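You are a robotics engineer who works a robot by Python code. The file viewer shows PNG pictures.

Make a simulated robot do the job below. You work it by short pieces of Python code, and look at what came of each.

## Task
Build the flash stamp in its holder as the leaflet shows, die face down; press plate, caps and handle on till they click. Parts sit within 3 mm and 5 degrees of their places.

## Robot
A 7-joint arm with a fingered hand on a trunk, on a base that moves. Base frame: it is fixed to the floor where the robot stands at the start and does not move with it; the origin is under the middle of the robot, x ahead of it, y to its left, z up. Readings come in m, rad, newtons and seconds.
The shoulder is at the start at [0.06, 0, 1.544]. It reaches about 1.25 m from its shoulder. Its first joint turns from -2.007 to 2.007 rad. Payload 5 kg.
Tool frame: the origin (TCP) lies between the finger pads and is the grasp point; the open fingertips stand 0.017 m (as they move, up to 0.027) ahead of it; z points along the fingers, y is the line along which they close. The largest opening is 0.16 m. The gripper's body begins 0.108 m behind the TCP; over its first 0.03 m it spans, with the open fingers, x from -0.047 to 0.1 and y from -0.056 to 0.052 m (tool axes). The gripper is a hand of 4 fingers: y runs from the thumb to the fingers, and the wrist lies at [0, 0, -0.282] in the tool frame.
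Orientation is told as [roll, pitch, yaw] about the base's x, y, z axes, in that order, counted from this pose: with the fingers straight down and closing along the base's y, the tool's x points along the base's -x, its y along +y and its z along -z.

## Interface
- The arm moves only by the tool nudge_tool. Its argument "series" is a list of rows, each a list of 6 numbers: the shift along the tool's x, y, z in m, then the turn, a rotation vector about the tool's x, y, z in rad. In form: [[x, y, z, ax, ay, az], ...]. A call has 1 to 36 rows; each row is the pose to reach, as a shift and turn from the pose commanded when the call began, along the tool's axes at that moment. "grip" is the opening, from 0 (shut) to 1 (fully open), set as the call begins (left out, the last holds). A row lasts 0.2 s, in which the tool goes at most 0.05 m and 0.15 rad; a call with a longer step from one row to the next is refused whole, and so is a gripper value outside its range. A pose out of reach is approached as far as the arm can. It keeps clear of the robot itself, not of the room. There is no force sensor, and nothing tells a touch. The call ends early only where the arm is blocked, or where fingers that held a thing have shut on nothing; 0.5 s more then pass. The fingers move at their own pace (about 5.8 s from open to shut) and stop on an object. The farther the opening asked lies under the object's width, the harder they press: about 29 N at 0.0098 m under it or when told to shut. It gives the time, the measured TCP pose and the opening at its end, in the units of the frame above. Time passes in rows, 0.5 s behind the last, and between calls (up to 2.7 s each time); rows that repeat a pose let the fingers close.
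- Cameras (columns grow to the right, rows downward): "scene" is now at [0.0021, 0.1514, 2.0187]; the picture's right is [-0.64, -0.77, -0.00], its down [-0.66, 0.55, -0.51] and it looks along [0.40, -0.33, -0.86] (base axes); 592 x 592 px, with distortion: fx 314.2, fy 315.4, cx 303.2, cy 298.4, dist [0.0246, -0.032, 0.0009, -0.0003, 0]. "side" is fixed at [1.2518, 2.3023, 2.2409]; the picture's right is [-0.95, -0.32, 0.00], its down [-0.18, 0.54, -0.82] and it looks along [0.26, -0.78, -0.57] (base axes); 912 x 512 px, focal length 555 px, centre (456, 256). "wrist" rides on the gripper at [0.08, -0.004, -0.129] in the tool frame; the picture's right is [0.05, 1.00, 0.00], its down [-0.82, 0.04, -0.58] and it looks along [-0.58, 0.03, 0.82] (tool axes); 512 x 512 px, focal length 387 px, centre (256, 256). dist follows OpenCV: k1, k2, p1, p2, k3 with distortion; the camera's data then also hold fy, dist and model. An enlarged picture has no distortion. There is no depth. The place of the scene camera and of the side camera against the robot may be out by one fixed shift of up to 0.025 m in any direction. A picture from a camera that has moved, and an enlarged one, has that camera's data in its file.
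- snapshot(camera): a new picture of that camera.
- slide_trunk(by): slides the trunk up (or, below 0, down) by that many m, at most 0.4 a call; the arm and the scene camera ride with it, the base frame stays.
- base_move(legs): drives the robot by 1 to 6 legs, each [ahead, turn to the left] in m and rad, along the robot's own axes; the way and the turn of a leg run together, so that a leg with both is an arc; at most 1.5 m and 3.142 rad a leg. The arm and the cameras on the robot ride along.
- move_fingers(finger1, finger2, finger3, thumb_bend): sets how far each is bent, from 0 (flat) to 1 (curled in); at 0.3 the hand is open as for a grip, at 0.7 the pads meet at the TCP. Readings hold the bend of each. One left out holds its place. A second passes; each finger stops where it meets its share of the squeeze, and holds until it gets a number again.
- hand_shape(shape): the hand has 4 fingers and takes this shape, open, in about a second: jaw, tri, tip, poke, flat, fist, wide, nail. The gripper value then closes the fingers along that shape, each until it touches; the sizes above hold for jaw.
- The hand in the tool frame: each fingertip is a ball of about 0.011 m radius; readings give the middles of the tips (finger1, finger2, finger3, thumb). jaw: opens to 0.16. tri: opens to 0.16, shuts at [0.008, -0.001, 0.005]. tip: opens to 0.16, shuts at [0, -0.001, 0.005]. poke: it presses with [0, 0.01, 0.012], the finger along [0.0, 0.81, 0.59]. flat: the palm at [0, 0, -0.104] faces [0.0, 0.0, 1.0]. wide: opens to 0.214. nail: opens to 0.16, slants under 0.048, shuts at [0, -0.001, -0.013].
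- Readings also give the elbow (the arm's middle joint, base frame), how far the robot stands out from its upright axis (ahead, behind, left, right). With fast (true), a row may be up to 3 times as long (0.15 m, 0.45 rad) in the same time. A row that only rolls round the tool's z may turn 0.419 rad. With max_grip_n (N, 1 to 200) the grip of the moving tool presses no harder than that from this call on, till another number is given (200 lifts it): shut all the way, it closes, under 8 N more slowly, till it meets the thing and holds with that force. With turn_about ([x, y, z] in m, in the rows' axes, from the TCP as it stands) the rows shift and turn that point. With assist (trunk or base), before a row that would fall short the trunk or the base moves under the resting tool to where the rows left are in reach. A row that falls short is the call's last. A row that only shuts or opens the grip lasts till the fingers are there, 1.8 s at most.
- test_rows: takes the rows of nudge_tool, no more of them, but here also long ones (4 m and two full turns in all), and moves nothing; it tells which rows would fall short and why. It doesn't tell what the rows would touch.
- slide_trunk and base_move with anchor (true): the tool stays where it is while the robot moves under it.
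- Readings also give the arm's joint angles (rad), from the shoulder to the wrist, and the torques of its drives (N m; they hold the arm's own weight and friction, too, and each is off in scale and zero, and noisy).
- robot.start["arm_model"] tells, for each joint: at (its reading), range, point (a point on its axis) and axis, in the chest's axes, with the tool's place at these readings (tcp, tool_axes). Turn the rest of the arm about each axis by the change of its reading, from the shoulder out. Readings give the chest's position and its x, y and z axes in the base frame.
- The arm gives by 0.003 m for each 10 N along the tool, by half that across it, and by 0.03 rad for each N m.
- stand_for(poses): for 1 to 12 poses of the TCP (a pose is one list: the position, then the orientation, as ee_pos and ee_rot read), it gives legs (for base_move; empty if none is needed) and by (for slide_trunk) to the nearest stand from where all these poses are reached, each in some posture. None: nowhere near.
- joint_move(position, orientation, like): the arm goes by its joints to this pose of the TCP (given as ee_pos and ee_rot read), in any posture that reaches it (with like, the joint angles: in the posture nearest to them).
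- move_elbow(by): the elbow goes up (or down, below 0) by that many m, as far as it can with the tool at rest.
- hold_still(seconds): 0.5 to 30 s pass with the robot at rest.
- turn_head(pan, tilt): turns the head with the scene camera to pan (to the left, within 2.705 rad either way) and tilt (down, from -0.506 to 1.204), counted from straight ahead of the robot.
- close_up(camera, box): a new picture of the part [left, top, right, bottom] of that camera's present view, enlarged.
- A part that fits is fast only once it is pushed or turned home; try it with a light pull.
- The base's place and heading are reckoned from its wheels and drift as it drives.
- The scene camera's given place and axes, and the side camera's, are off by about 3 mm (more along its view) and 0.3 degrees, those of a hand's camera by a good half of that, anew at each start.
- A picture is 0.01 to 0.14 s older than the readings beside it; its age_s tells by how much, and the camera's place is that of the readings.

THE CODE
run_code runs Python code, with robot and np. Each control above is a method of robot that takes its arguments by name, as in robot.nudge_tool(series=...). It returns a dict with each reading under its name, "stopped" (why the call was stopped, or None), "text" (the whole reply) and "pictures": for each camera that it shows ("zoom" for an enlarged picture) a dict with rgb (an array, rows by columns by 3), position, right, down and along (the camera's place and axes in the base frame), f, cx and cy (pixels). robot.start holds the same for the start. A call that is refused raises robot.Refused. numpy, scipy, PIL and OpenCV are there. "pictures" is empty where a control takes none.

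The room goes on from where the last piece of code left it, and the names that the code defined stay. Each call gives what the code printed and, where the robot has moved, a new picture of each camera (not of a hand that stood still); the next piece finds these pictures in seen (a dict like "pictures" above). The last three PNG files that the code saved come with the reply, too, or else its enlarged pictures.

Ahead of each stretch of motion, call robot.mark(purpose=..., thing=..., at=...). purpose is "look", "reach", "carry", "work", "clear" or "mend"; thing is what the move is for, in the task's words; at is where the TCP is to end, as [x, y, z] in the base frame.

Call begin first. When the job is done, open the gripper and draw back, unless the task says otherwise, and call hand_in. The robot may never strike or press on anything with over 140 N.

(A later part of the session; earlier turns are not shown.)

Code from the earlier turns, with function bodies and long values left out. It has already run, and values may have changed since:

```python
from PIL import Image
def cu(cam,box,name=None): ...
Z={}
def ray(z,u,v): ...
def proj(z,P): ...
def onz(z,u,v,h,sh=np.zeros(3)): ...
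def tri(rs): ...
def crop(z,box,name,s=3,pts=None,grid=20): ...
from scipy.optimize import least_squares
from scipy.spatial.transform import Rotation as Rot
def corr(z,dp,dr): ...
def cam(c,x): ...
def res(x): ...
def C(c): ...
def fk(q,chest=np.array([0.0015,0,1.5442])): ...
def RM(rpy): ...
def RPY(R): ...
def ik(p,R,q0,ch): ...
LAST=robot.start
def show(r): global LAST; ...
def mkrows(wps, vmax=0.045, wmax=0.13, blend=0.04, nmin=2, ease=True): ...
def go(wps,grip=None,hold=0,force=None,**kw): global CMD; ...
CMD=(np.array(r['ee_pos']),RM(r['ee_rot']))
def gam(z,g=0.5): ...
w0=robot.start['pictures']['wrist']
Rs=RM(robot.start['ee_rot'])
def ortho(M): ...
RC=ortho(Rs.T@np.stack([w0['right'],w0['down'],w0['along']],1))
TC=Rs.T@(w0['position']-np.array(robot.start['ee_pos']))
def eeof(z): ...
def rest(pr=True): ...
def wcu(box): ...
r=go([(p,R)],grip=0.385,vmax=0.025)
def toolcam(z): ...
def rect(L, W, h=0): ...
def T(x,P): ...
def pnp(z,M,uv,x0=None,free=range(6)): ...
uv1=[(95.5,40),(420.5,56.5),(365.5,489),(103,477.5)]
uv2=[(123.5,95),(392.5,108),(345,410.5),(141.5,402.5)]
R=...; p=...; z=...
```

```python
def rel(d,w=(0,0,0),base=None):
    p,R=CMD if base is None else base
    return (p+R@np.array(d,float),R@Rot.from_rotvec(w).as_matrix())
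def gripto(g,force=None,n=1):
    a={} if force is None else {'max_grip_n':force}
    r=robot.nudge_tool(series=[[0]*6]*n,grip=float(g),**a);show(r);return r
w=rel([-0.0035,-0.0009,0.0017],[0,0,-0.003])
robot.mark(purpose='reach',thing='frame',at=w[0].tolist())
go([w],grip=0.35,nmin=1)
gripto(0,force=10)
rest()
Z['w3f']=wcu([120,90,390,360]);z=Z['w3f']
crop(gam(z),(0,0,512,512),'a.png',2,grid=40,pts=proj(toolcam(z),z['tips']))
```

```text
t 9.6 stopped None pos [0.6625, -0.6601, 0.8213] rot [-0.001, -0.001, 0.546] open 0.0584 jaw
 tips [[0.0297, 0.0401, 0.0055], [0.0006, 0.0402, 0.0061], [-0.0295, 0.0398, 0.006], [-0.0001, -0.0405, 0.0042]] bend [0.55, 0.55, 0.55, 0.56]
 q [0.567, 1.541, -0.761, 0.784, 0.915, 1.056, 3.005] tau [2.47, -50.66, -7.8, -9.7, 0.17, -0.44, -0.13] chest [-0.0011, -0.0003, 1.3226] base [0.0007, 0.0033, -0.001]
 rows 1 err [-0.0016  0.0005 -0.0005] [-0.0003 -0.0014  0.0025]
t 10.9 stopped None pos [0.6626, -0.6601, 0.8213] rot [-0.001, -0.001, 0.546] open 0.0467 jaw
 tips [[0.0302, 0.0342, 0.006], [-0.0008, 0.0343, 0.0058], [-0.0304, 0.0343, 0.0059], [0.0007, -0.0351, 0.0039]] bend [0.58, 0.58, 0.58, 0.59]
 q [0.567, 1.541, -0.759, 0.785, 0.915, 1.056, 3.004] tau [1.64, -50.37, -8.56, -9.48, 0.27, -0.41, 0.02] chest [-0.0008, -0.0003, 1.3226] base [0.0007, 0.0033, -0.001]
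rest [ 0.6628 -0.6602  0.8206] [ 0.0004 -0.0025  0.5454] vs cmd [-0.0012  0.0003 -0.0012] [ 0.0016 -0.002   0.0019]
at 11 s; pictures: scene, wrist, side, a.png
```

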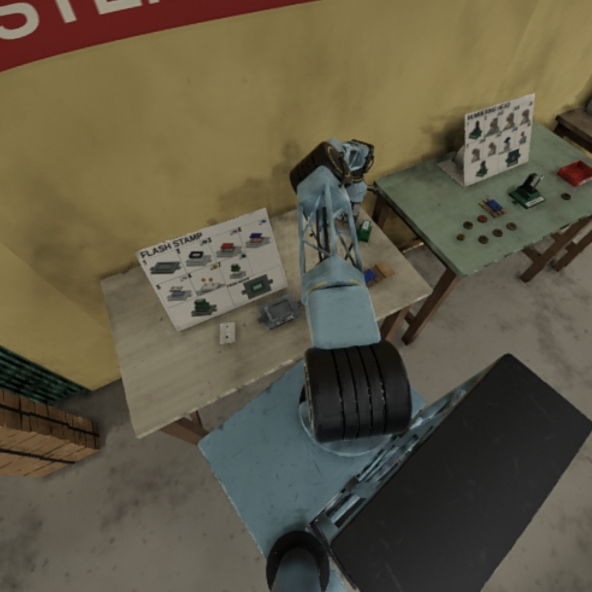

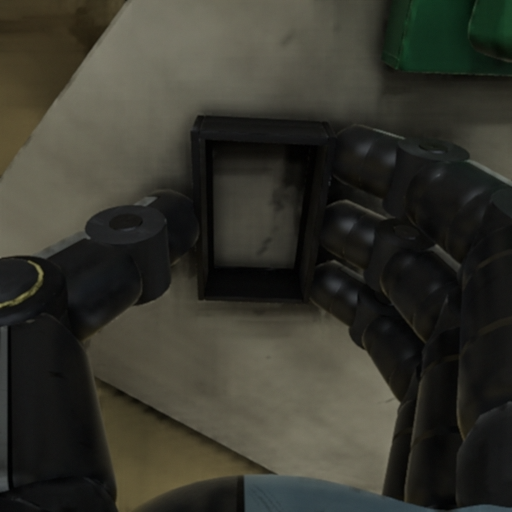

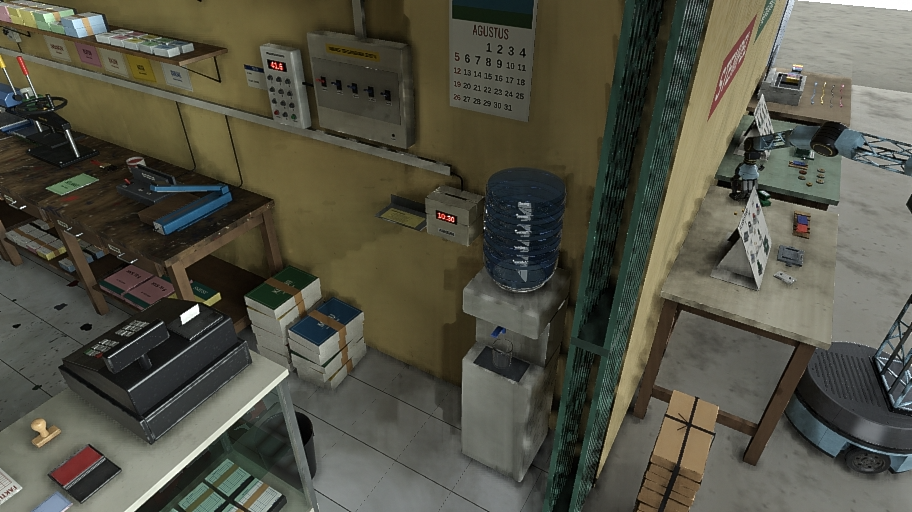

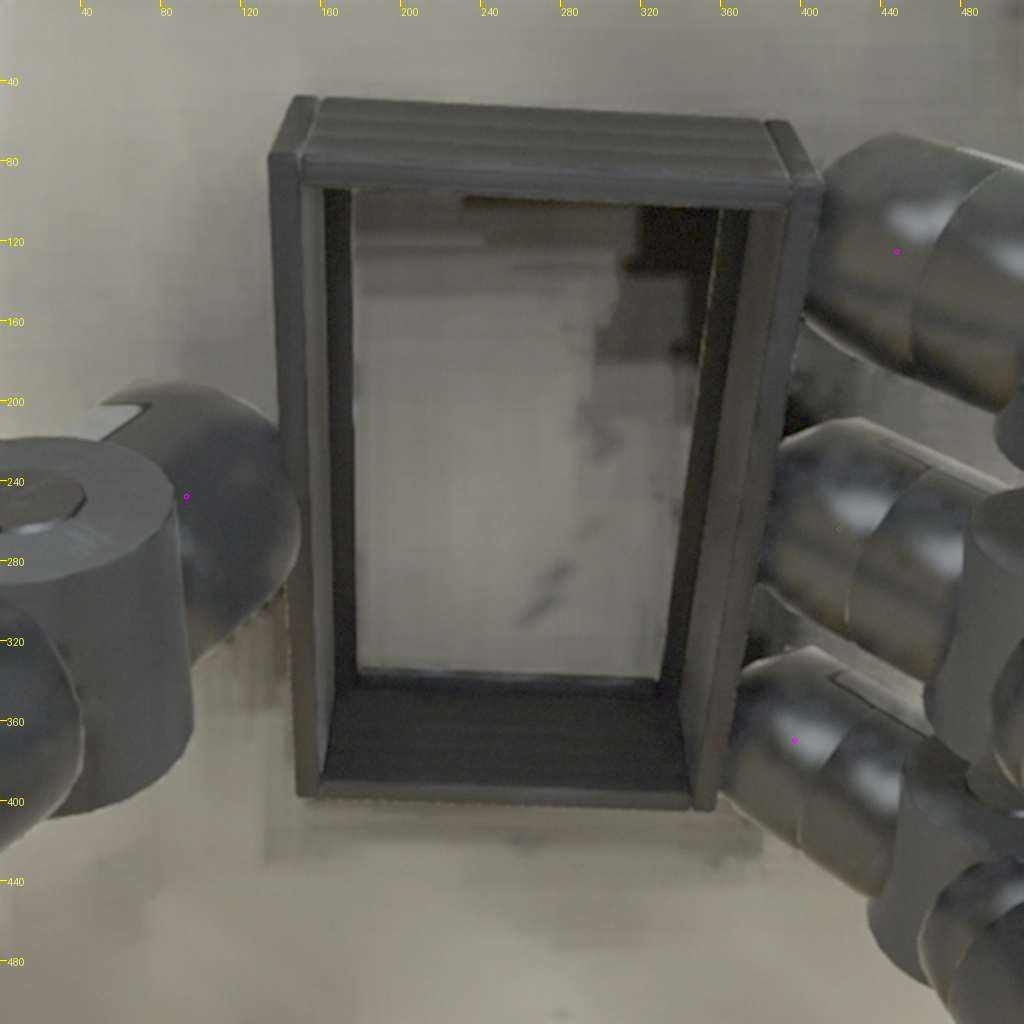

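```python
x,e=pnp(Z['w3f'],np.r_[rect(.0754,.0494),rect(.0754,.0494,.019)[:2]],[(134,76),(412,89),(357.5,406),(148.5,398),(148,47.5),(394.5,60.5)]);print(x,e)
RH=RM([0,0,1.36]);PH=np.array([0.4815,-0.1407,0.821])
robot.mark(purpose='carry',thing='frame',at=[0.4815,-0.1407,0.838])
p=CMD[0]
go([([p[0],p[1],0.91],CMD[1]),([0.50,-0.34,0.92],RM([0,0,1.1])),([PH[0],PH[1]-0.02,0.90],RH),([PH[0],PH[1],0.862],RH)],blend=0.08)
rest()
Z['w4']=wcu([120,50,400,330]);z=Z['w4']
crop(gam(z,0.6),(0,0,512,512),'a.png',2,grid=40)
```

```text
[ 0.0004  0.0003  0.0007  0.0013 -0.0122 -0.0026] 0.4412854075419625
t 14.8 stopped None pos [0.4801, -0.1398, 0.8604] rot [-0.002, 0.006, 1.359] open 0.0462 jaw
 tips [[0.0302, 0.0342, 0.006], [-0.0008, 0.0343, 0.0058], [-0.0304, 0.0343, 0.0059], [0.0007, -0.0351, 0.0039]] bend [0.58, 0.58, 0.58, 0.59]
 q [0.442, 0.899, 0.134, 2.285, 1.232, -0.119, 1.766] tau [2.72, -34.52, 2.35, -2.13, 0.09, -0.34, -0.07] chest [0.0001, -0.0007, 1.3245] base [0.0007, 0.0033, -0.001]
 rows 17 err [-0.0014  0.0009 -0.0016] [-0.0063 -0.0007 -0.001 ]
rest [ 0.4805 -0.1393  0.8602] [-0.0009  0.0043  1.3566] vs cmd [-0.001   0.0014 -0.0018] [-0.0044  0.     -0.0034]
at 15 s; pictures: scene, wrist, side, a.png
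```

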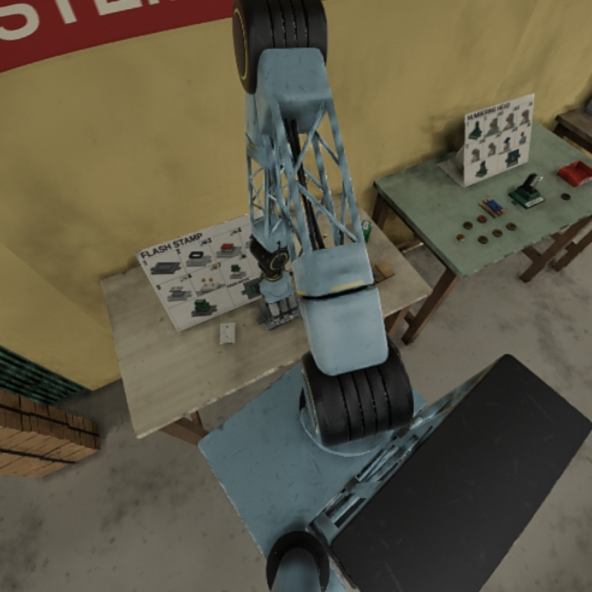

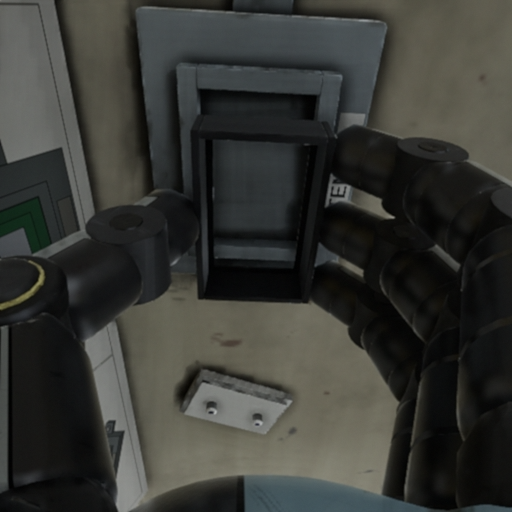

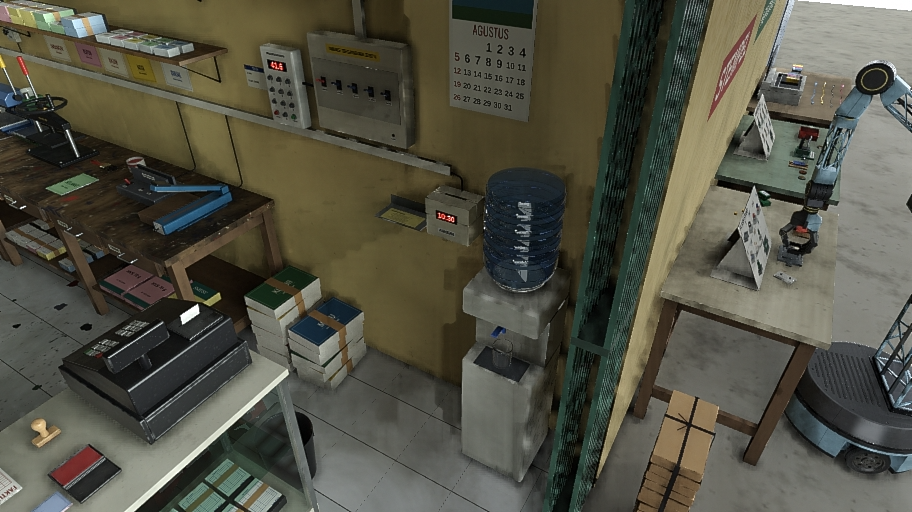

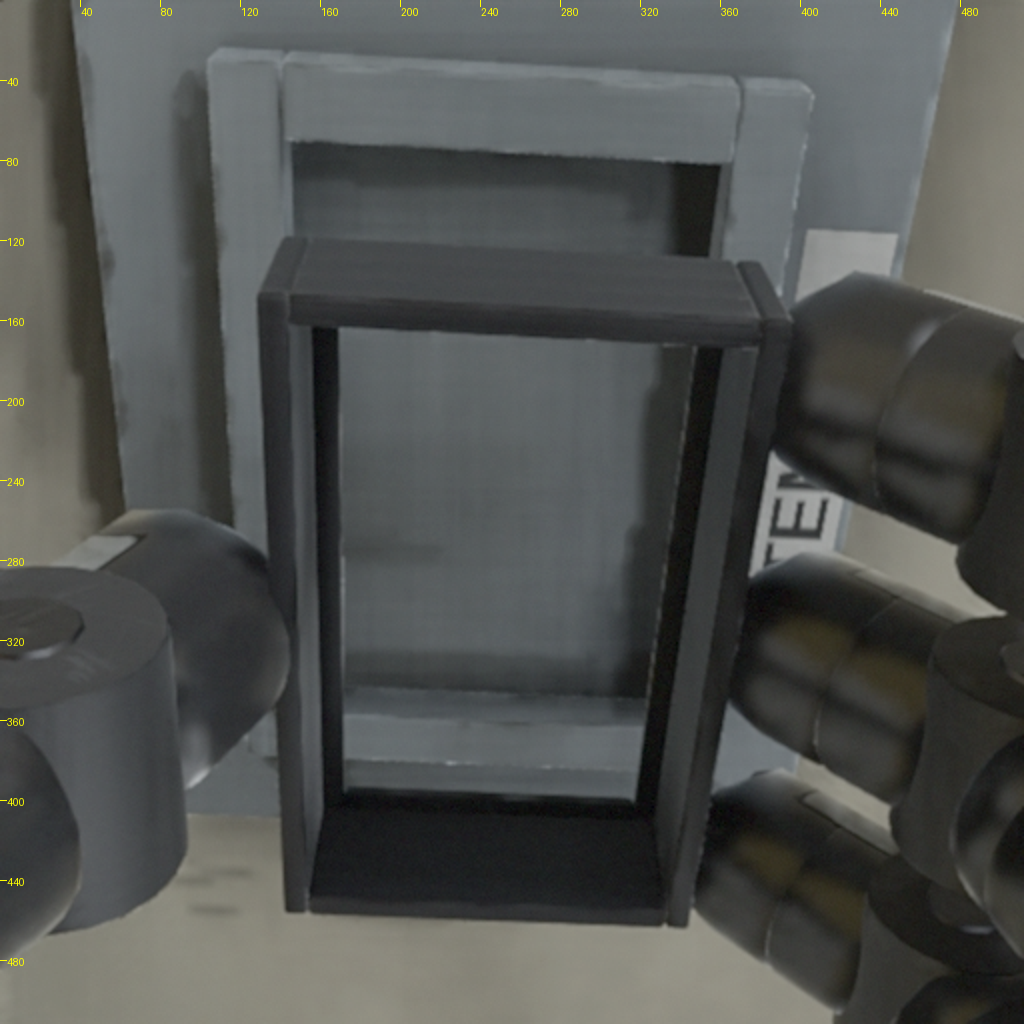

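```python
def big(box,n=2):
    # stitched enlarged wrist picture (n x n tiles), no motion
    x0,y0,x1,y1=box;s=(x1-x0)//n
    tiles=[[cu('wrist',[x0+j*s,y0+i*s,x0+(j+1)*s,y0+(i+1)*s]) for j in range(n)] for i in range(n)]
    z=dict(tiles[0][0]);z['rgb']=np.concatenate([np.concatenate([t['rgb'] for t in row],1) for row in tiles],0)
    z['ee']=eeof(z);z['tips']=np.array(LAST['fingertips']);z['cmd']=CMD
    return z
Z['w4b']=big([110,0,410,300]);crop(gam(Z['w4b'],0.6),(0,0,1024,1024),'a.png',1,grid=50)
Z['w4p']=wcu([175,340,305,470]);crop(Z['w4p'],(0,0,512,512),'b.png',2,grid=40)
zs=C('s2_hold');crop(zs,(270,130,560,370),'c.png',4)
```

```text
at 15 s; pictures: a.png, b.png, c.png
```

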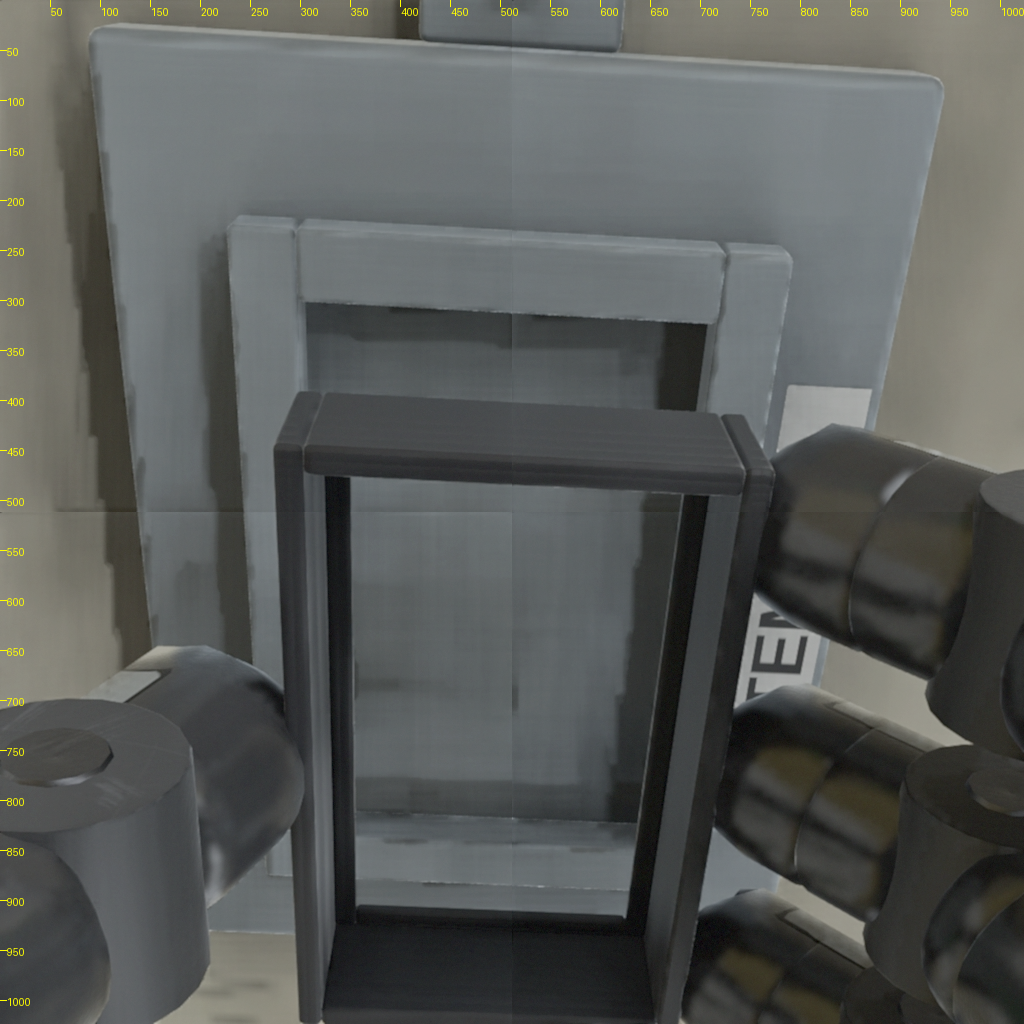

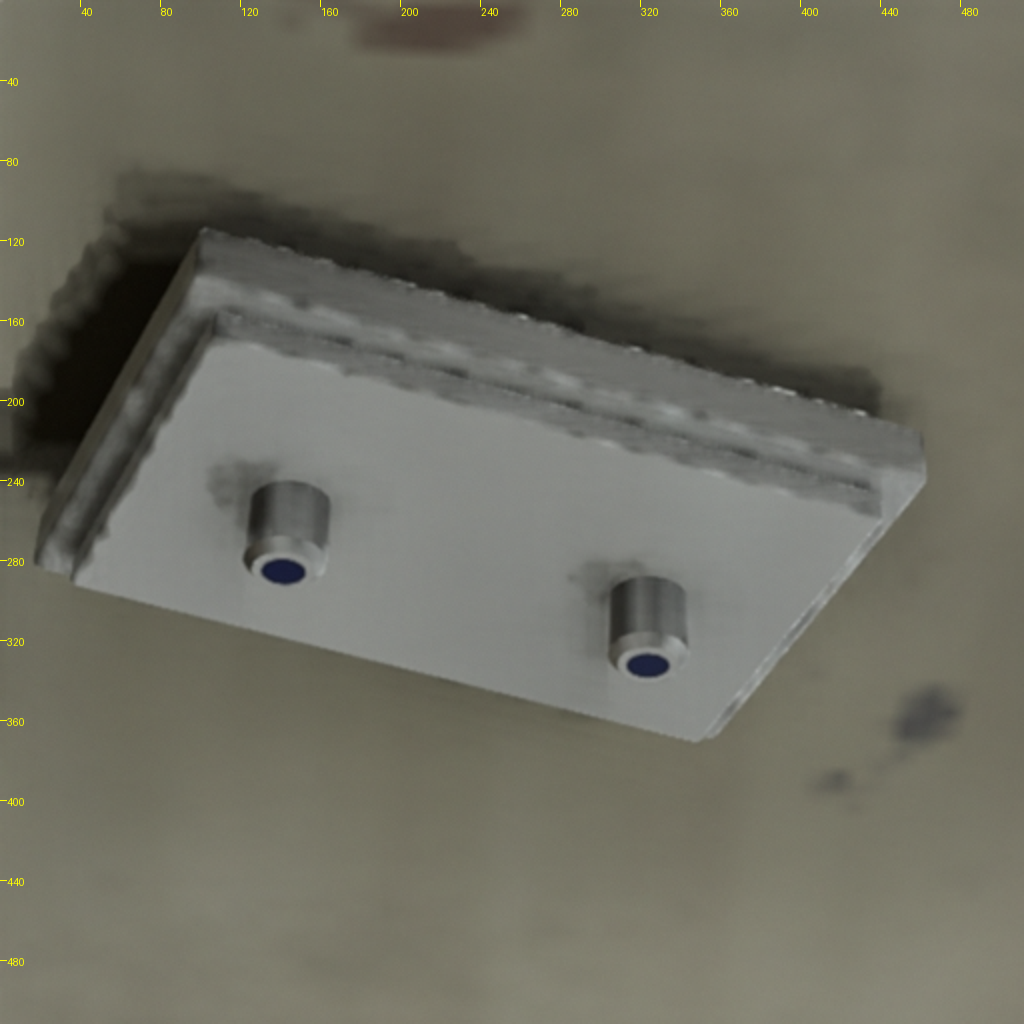

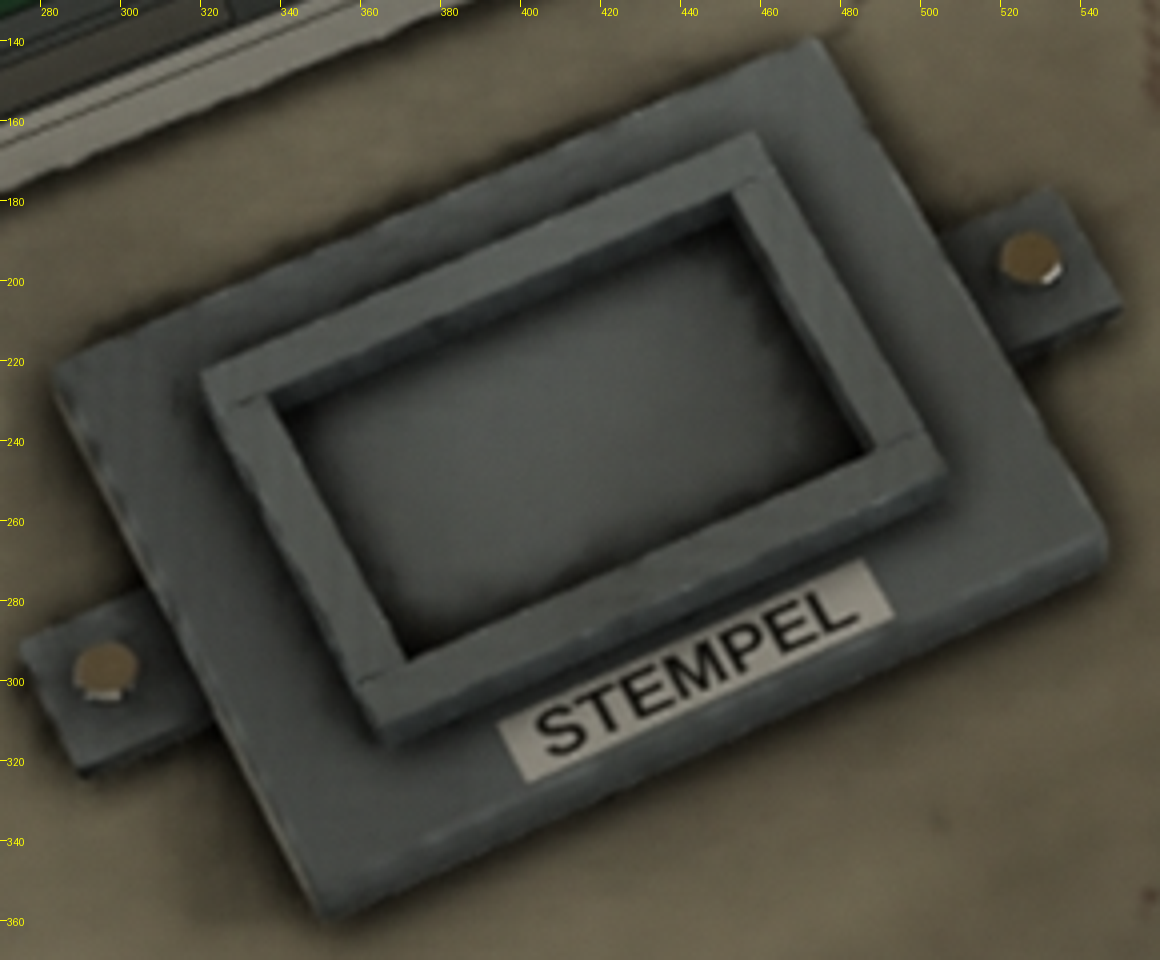

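```python
for uv,h in(([(320,223.3),(458.3,162.5),(506.8,247),(365,311.5)],.821),([(337,228.3),(452.5,178),(489,241.5),(371.3,295)],.821),([(283,221.5),(474,138.5),(547,264),(349,355)],.813),([(394.3,311),(485.5,269.3),(493.5,283.3),(401.8,325.5)],.813)):
    Q=np.array([onz(zs,u,v,h) for u,v in uv]);print(Q.mean(0),np.linalg.norm(Q-np.roll(Q,1,0),axis=1),np.arctan2(*(Q[0]-Q[1]+Q[3]-Q[2])[1::-1]))
from scipy.ndimage import map_coordinates,gaussian_filter
from PIL import ImageDraw
def edge(z,a,b,k=4,n=5,pol=0,ch=None):
    # refine points on the picture edge that runs roughly from a to b; pol: sign of the gradient along the normal (dy,-dx)
    im=z['rgb'].astype(float);g=np.sqrt(im.mean(2)) if ch is None else ch(im)
    a=np.array(a,float);b=np.array(b,float);L=np.linalg.norm(b-a);d=(b-a)/L;nn=np.array([d[1],-d[0]])
    s=np.arange(-k-2,k+2.01,0.25);out=[]
    for i in range(n):
        t=np.arange(i*L/n,(i+1)*L/n,1.0)
        P=a+t[:,None,None]*d+s[None,:,None]*nn-0.5
        pr=map_coordinates(g,[P[...,1],P[...,0]],order=1).mean(0)
        gr=gaussian_filter(pr,3,order=1);gr=np.abs(gr) if pol==0 else gr*pol
        j=np.argmax(gr[8:-8])+8
        out.append(a+t.mean()*d+s[j]*nn)
    return np.array(out)
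def linefit(z,lines,x0,free=range(6),prior=None,cam=None):
    zc=toolcam(z) if cam is None else cam;x=np.array(x0,float);free=list(free)
    def f(y):
        x[free]=y;r=[]
        for AB,pts in lines:
            ab=proj(zc,T(x,np.array(AB(x) if callable(AB) else AB)));d=ab[1]-ab[0];d/=np.linalg.norm(d)
            r+=list((np.array(pts)-ab[0])@[d[1],-d[0]])
        if prior: r+=list(prior(x))
        return np.array(r)
    s=least_squares(f,x[free].copy(),x_scale=0.01,loss='soft_l1');f(s.x)
    return x.copy(),np.sqrt(np.mean(s.fun**2))
def E(L,W,h,s):
    r=rect(L,W,h);return {'T':r[[0,1]],'R':r[[1,2]],'B':r[[3,2]],'L':r[[0,3]]}[s]
def overlay(z,items,name,g=0.6,s=2,pts=None,cam=None):
    im=Image.fromarray(gam(z,g)['rgb']);im=im.resize((im.width*s,im.height*s),Image.BICUBIC);dr=ImageDraw.Draw(im)
    for P,c in items:
        q=proj(toolcam(z) if cam is None else cam,P)*s-0.5;dr.line([tuple(v) for v in np.r_[q,q[:1]]],fill=c)
    if pts is not None:
        for X,Y in np.array(pts)*s: dr.ellipse([X-2,Y-2,X+2,Y+2],outline=(255,0,255))
    for v in range(40,512,40):
        dr.line([(v*s,0),(v*s,6)],fill='yellow');dr.text((v*s+1,6),str(v),fill='yellow');dr.line([(0,v*s),(6,v*s)],fill='yellow');dr.text((7,v*s-4),str(v),fill='yellow')
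    im.save(name)
FL,FW,FH=.0754,.0494,.019;PL,PW=.0768,.0508;OL,OW=PL+.016,PW+.016
z=Z['w4']
hl=[(E(OL,OW,0,'L'),edge(z,(104,40),(116,262))),(E(OL,OW,0,'R'),edge(z,(406,55),(394,140))),(E(PL,PW,0,'T'),edge(z,(150,70.5),(355,81))),
    (E(OL,OW,0,'B'),[(180,379.8),(270,382.7),(315,384.3),(130,378.5)]),(E(PL,PW,.008,'B'),edge(z,(180,344),(318,349.5))),(E(OL,OW,.008,'T'),edge(z,(150,26),(360,38))),
    (E(PL,PW,.008,'L'),edge(z,(145.5,75),(147,115),n=2)),(E(PL,PW,.008,'R'),edge(z,(360,85),(355,125),n=2))]
xh,e=linefit(z,hl,[0,0,.04,0,0,0]);print('holder',xh,e)
fl=[(E(FL,FW,0,'L'),edge(z,(129,155),(133.5,265))),(E(FL,FW,0,'L'),edge(z,(139,365),(143,450))),(E(FL,FW,0,'R'),edge(z,(384,232),(375,282),n=3)),(E(FL,FW,0,'R'),edge(z,(363,345),(356,388),n=3)),
    (E(FL,FW,0,'B'),edge(z,(158,456.5),(330,462.5))),(E(FL,FW,FH,'T'),edge(z,(158,119),(330,128))),(E(FL-.006,FW-.006,0,'T'),edge(z,(175,164),(340,173)))]
xf,e=linefit(z,fl,[0,0,0,0,0,0]);print('frame',xf,e)
overlay(z,[(T(xh,rect(PL,PW)),'lime'),(T(xh,rect(OL,OW)),'lime'),(T(xh,rect(.125,.099,.008)),'lime'),(T(xf,rect(FL,FW)),'red'),(T(xf,rect(FL,FW,FH)),'red')],'a.png',pts=np.concatenate([l[1] for l in hl+fl]))
p,R=z['ee'];print(p+R@xh[:3],RPY(R@Rot.from_rotvec(xh[3:]).as_matrix()))
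```

```text
[ 0.4713 -0.1289  0.821 ] [0.0663 0.0924 0.0663 0.0928] 1.3568663230154534
[ 0.4714 -0.1288  0.821 ] [0.0503 0.0768 0.0498 0.0773] 1.3548017030464592
[ 0.4706 -0.1284  0.813 ] [0.0998 0.1289 0.0995 0.1297] 1.3554732261374824
[ 0.4301 -0.1198  0.813 ] [0.0106 0.06   0.0106 0.0602] 1.357707024626579
holder [ 0.0045 -0.0016  0.0396  0.0037 -0.0065 -0.001 ] 0.5015350857130406
frame [ 0.0006  0.      0.0007 -0.0022 -0.01   -0.0026] 0.34790058373437033
[ 0.4811 -0.1442  0.8206] [-0.0046 -0.0022  1.3577]
at 15 s; pictures: a.png
```

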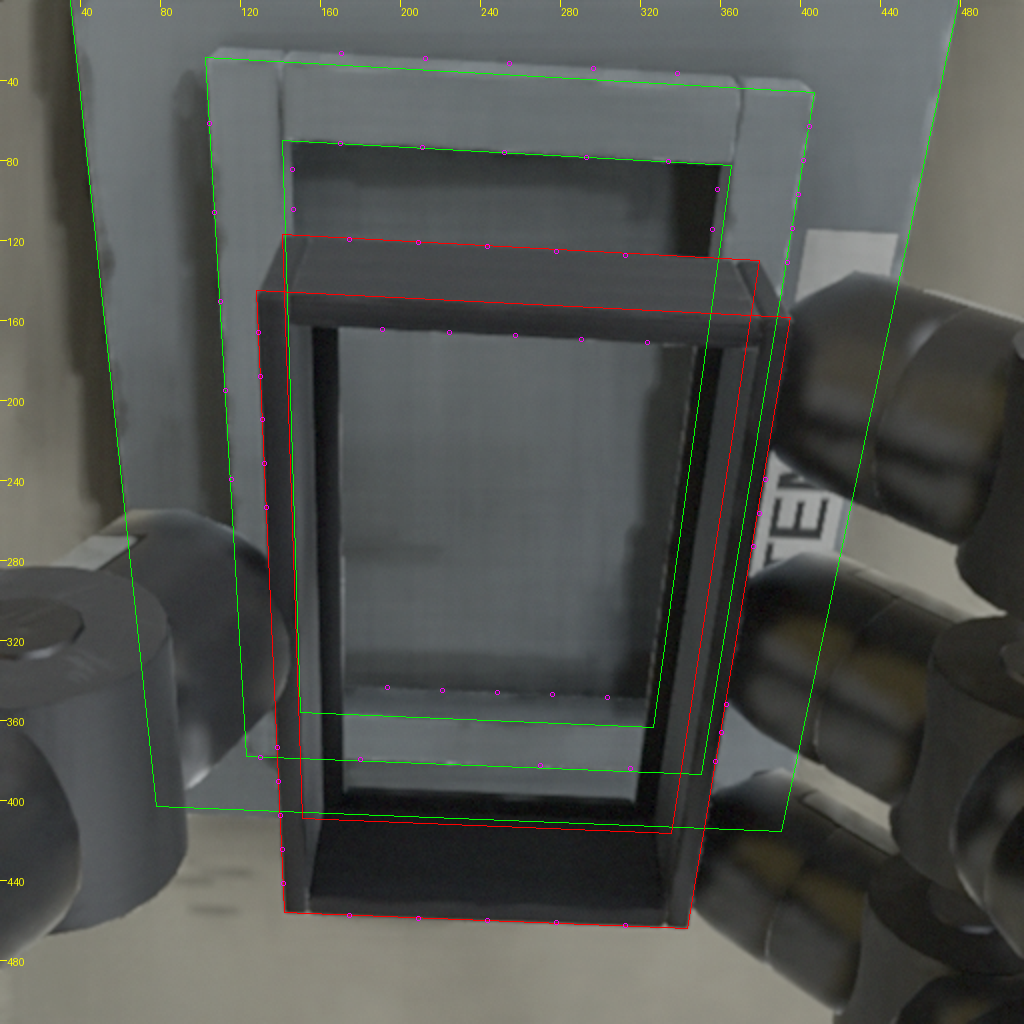

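```python
def inv_on(z,x,uv,h):
    zc=toolcam(z);Rm=Rot.from_rotvec(x[3:6]).as_matrix();out=[]
    for u,v in uv:
        o,d=ray(zc,u,v);o=Rm.T@(o-x[:3]);d=Rm.T@d;out.append(o+d*(h-o[2])/d[2])
    return np.array(out)
zb=Z['w4b']
print(inv_on(zb,xh,edge(zb,(92,80),(150,630),k=6),.009)[:,1],inv_on(zb,xh,edge(zb,(940,110),(880,410),k=6),.009)[:,1],inv_on(zb,xh,edge(zb,(120,24),(410,41),k=6),.009)[:,0],inv_on(zb,xh,edge(zb,(640,54),(910,71),k=6),.009)[:,0],inv_on(zb,xh,edge(zb,(215,931),(290,933),k=6),.009)[:,0])
def delta(xt,xo,po,gap):
    # tool move that brings point po of the held object (pose xo) to gap above the target origin, axes aligned
    Rt=Rot.from_rotvec(xt[3:6]);Ro=Rot.from_rotvec(xo[3:6]);D=Rt*Ro.inv()
    return T(xt,np.array([0,0,-gap]))-D.apply(T(xo,np.array(po,float))),D.as_rotvec()
d,w=delta(xh,xf,[0,0,FH],0.003);print(d,w)
robot.mark(purpose='carry',thing='frame',at=[0.482,-0.145,0.838])
go([rel(d,w)],vmax=0.012)
rest()
def autofit(z,model,x0,free=range(6),ks=(10,4,3),prior=None):
    x=np.array(x0,float)
    for k in ks:
        ls=[]
        for m in model:
            AB,t0,t1,pol=m[:4];a,b=proj(toolcam(z),T(x,np.array([AB[0]+(AB[1]-AB[0])*t for t in(t0,t1)])))
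            if min(*a,*b)<3 or max(*a,*b)>509: continue
            ls.append((AB,edge(z,a,b,k=k,n=max(2,min(6,int(np.linalg.norm(a-b)/22))),pol=pol,ch=m[4] if len(m)>4 else None)))
        x,e=linefit(z,ls,x,free,prior)
    return x,e,np.concatenate([l[1] for l in ls])
Z['w5']=wcu([110,20,410,320]);z=Z['w5']
x0=xh.copy();x0[:3]-=d;x0[3:]-=w
overlay(z,[(T(x0,rect(PL,PW)),'lime'),(T(x0,rect(OL,OW)),'lime'),(T(xf,rect(FL,FW)),'red')],'a.png')
```

```text
[-0.0497 -0.0496 -0.0496 -0.0496 -0.0496] [0.0497 0.0498 0.0498 0.0498 0.0498] [0.0653 0.0653 0.0653 0.0653 0.0653] [0.0653 0.0654 0.0654 0.0654 0.0654] [-0.0642 -0.0641 -0.0647 -0.0647 -0.0647]
[ 0.0041 -0.0015  0.0169] [0.0059 0.0035 0.0016]
t 16.0 stopped None pos [0.4817, -0.1439, 0.8446] rot [-0.001, 0.003, 1.358] open 0.0462 jaw
 tips [[0.0302, 0.0342, 0.006], [-0.0008, 0.0343, 0.0058], [-0.0304, 0.0343, 0.0059], [0.0007, -0.0351, 0.0039]] bend [0.58, 0.58, 0.58, 0.59]
 q [0.494, 0.942, 0.178, 2.265, 1.185, -0.159, 1.784] tau [2.01, -33.81, 2.7, -0.51, 0.2, -0.54, 0.07] chest [0.0002, -0.0003, 1.3245] base [0.0007, 0.0033, -0.001]
 rows 4 err [-0.0004  0.0011 -0.0005] [ 0.0015  0.0047 -0.0004]
rest [ 0.4809 -0.1436  0.8439] [-0.001   0.002   1.3577] vs cmd [-0.0012  0.0015 -0.0012] [ 0.0025  0.0045 -0.0008]
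at 16 s; pictures: scene, wrist, side, a.png
```

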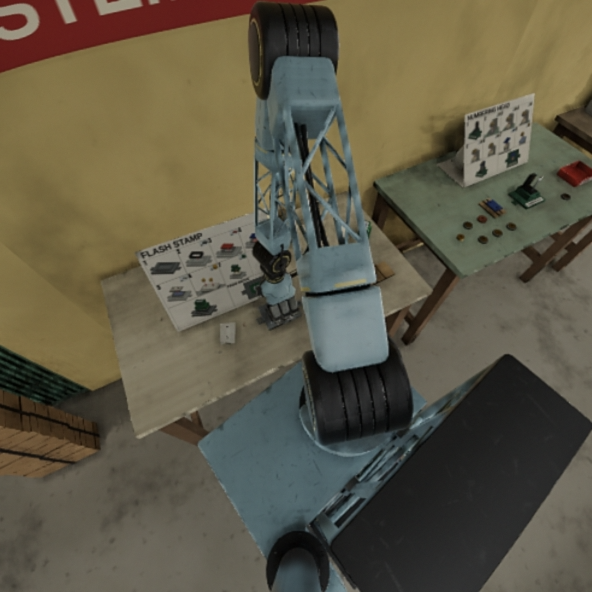

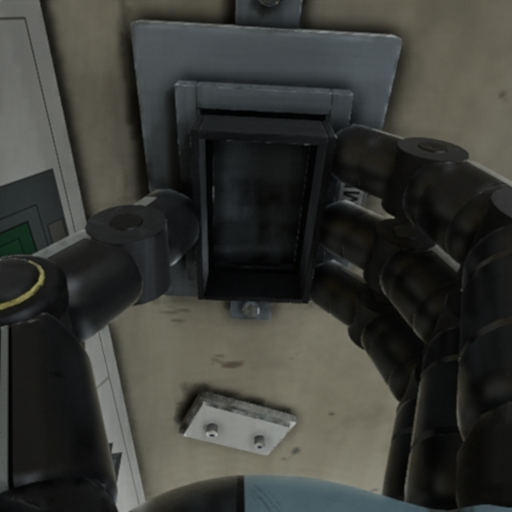

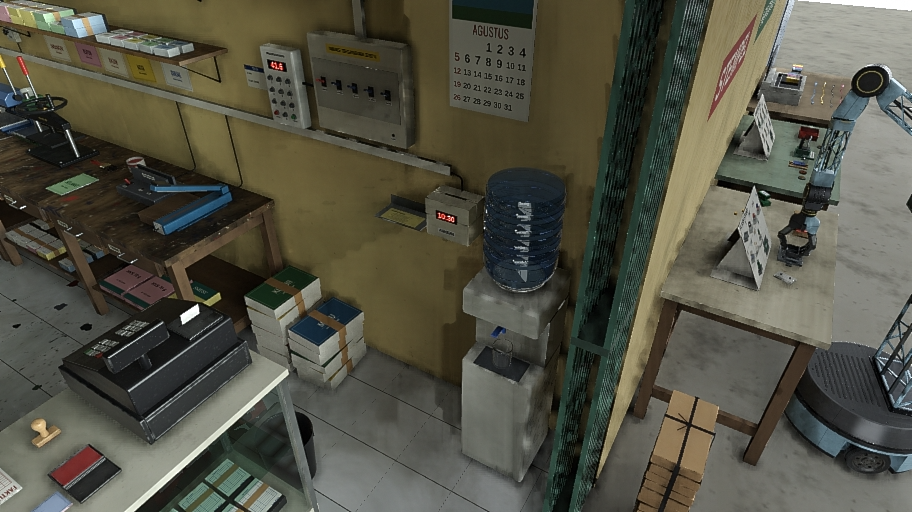

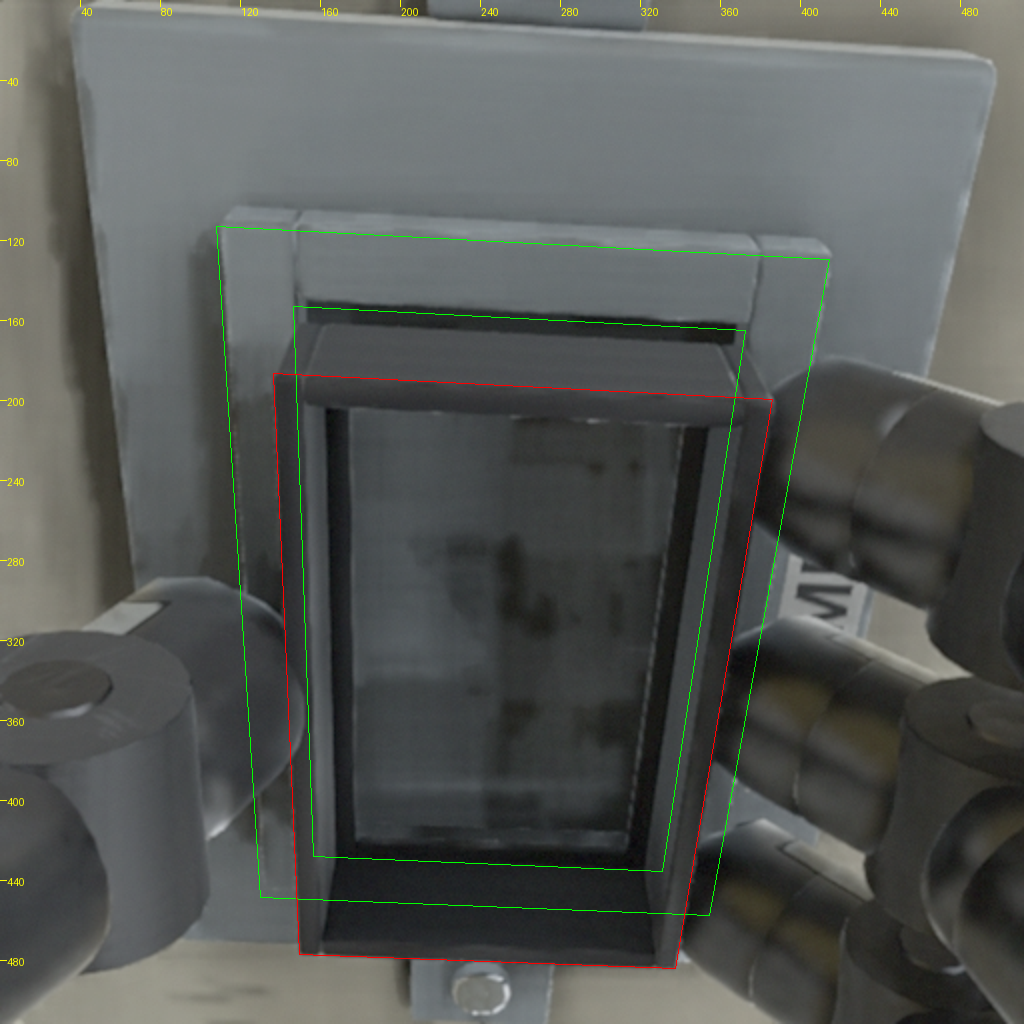

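```python
BL,BW=.1295,.0994
HM=[(E(BL,BW,.009,'L'),.03,.42,0),(E(BL,BW,.009,'R'),.03,.24,0),(E(BL,BW,.019,'T'),.05,.36,0),(E(BL,BW,.019,'T'),.66,.95,0),(E(BL,BW,.009,'B'),.08,.19,0),
    (E(OL,OW,0,'L'),.03,.40,0),(E(OL,OW,0,'R'),.03,.12,0),(E(PL,PW,0,'T'),.08,.92,1),(E(OL,OW,.008,'T'),.15,.85,0)]
WB=[100,0,420,320]
z=Z['w5']=wcu(WB)
xh,e,pts=autofit(z,HM,x0,ks=(6,3,3));print(xh,e)
print(delta(xh,xf,[0,0,FH],0.0))
overlay(z,[(T(xh,rect(PL,PW)),'lime'),(T(xh,rect(OL,OW)),'lime'),(T(xf,rect(FL,FW)),'red')],'a.png',pts=pts)
p,R=z['ee'];print(p+R@xh[:3],RPY(R@Rot.from_rotvec(xh[3:]).as_matrix()))
def corners(xt,xo,P): return Rot.from_rotvec(xt[3:6]).inv().apply(T(xo,P)-xt[:3])
print(corners(xh,xf,rect(FL,FW,FH))*1000)
```

```text
[ 0.0012  0.0003  0.0228 -0.004  -0.0031 -0.0025] 0.2874175721320519
(array([0.0007, 0.0002, 0.0032]), array([-0.0018,  0.0069,  0.0001]))
[ 0.4804 -0.1447  0.821 ] [ 0.0031 -0.0011  1.3601]
[[ 36.8944 -24.8889  -2.9598]
 [ 36.9008  24.511   -2.8682]
 [-38.4974  24.5218  -3.3868]
 [-38.5038 -24.8781  -3.4784]]
at 16 s; pictures: a.png
```

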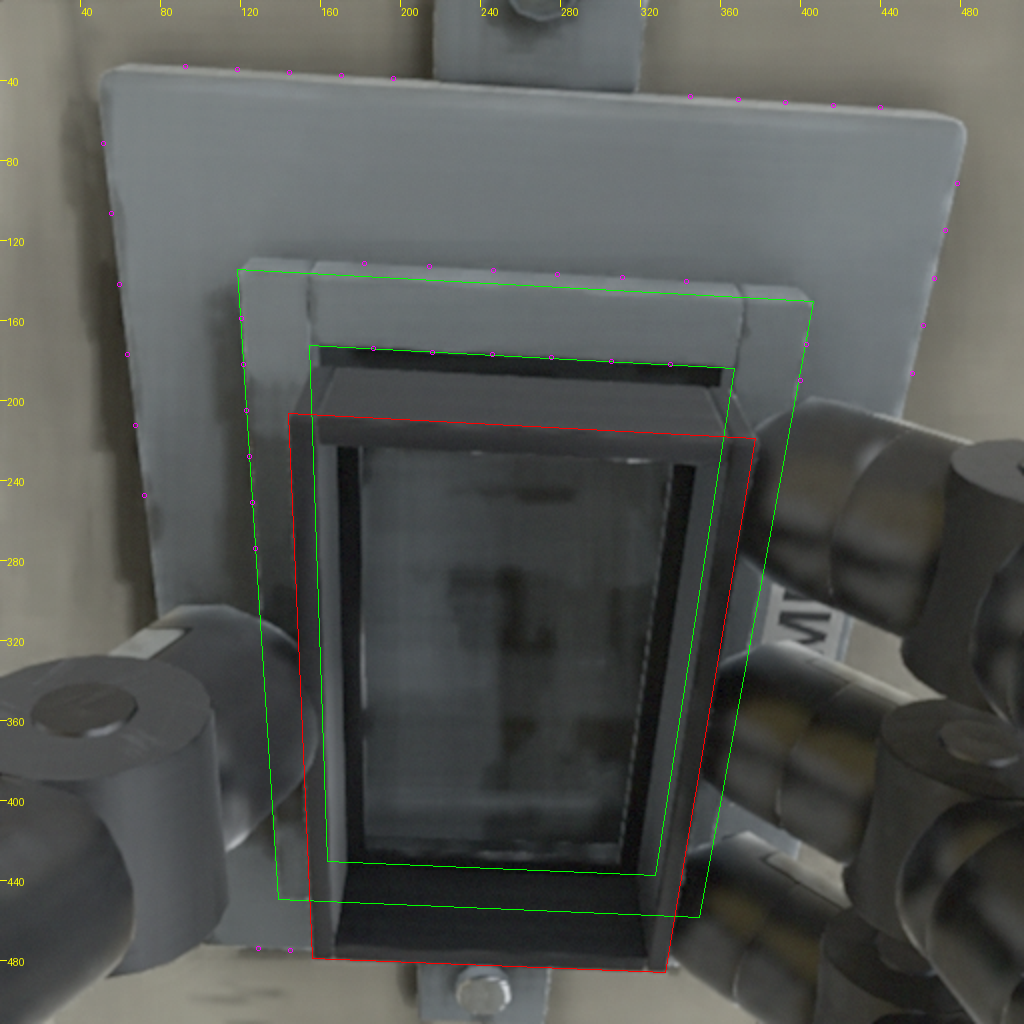

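```python
def rows(rs,grip=None,force=None,**kw):
    global CMD
    rs=[list(r)+[0]*(6-len(r)) for r in rs];a=dict(kw)
    if grip is not None:a['grip']=float(grip)
    if force is not None:a['max_grip_n']=force
    r=robot.nudge_tool(series=[[float(v) for v in q] for q in rs],**a);CMD=rel(rs[-1][:3],rs[-1][3:]);show(r);return r
rows([[.0007,.0002,.0015],[.0007,.0002,.0035],[.0007,.0002,.0056]])
rest()
FM=[(E(FL,FW,0,'L'),.03,.28,0),(E(FL,FW,0,'L'),.68,.97,0),(E(FL,FW,0,'R'),.21,.33,0),(E(FL,FW,0,'R'),.56,.69,0),(E(FL,FW,0,'B'),.1,.9,0),(E(FL,FW,0,'T'),.1,.9,0)][:5]+[(E(FL-.006,FW-.006,0,'T'),.15,.85,0)]
z=Z['w6']=wcu(WB)
x0=xh.copy();x0[:3]-=[.0007,.0002,.0056]
xh,e,pts=autofit(z,HM,x0,ks=(6,3,3));print(xh,e)
xf2,e,p2=autofit(z,FM,xf,ks=(4,3));print(xf2,e)
print(corners(xh,xf2,rect(FL,FW,FH))*1000)
overlay(z,[(T(xh,rect(OL,OW)),'lime')],'a.png',pts=np.r_[pts,p2])
cu('side',[760,225,830,275],'b.png')
```

```text
t 17.1 stopped None pos [0.4817, -0.1449, 0.8393] rot [0.0, 0.002, 1.358] open 0.0459 jaw
 tips [[0.0302, 0.0342, 0.006], [-0.0008, 0.0343, 0.0058], [-0.0304, 0.0343, 0.0059], [0.0007, -0.0351, 0.0039]] bend [0.58, 0.58, 0.58, 0.59]
 q [0.506, 0.956, 0.187, 2.258, 1.173, -0.168, 1.789] tau [1.95, -33.45, 2.52, -0.25, 0.1, -0.62, -0.19] chest [0.0, -0.0005, 1.3245] base [0.0007, 0.0033, -0.001]
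rest [ 0.4808 -0.1443  0.8391] [-0.0002  0.0019  1.3558] vs cmd [-0.001   0.0014 -0.0004] [ 0.0028  0.0052 -0.0026]
[ 0.      0.0004  0.0175 -0.0078 -0.0034 -0.003 ] 0.5982941642865329
[ 0.0005  0.0001  0.0005  0.0034 -0.0055 -0.001 ] 0.9491178807112814
[[ 38.1292 -24.9314   1.791 ]
 [ 38.0307  24.4654   2.346 ]
 [-37.3689  24.3168   2.186 ]
 [-37.2705 -25.0799   1.6311]]
at 17 s; pictures: scene, wrist, side, a.png, b.png
```

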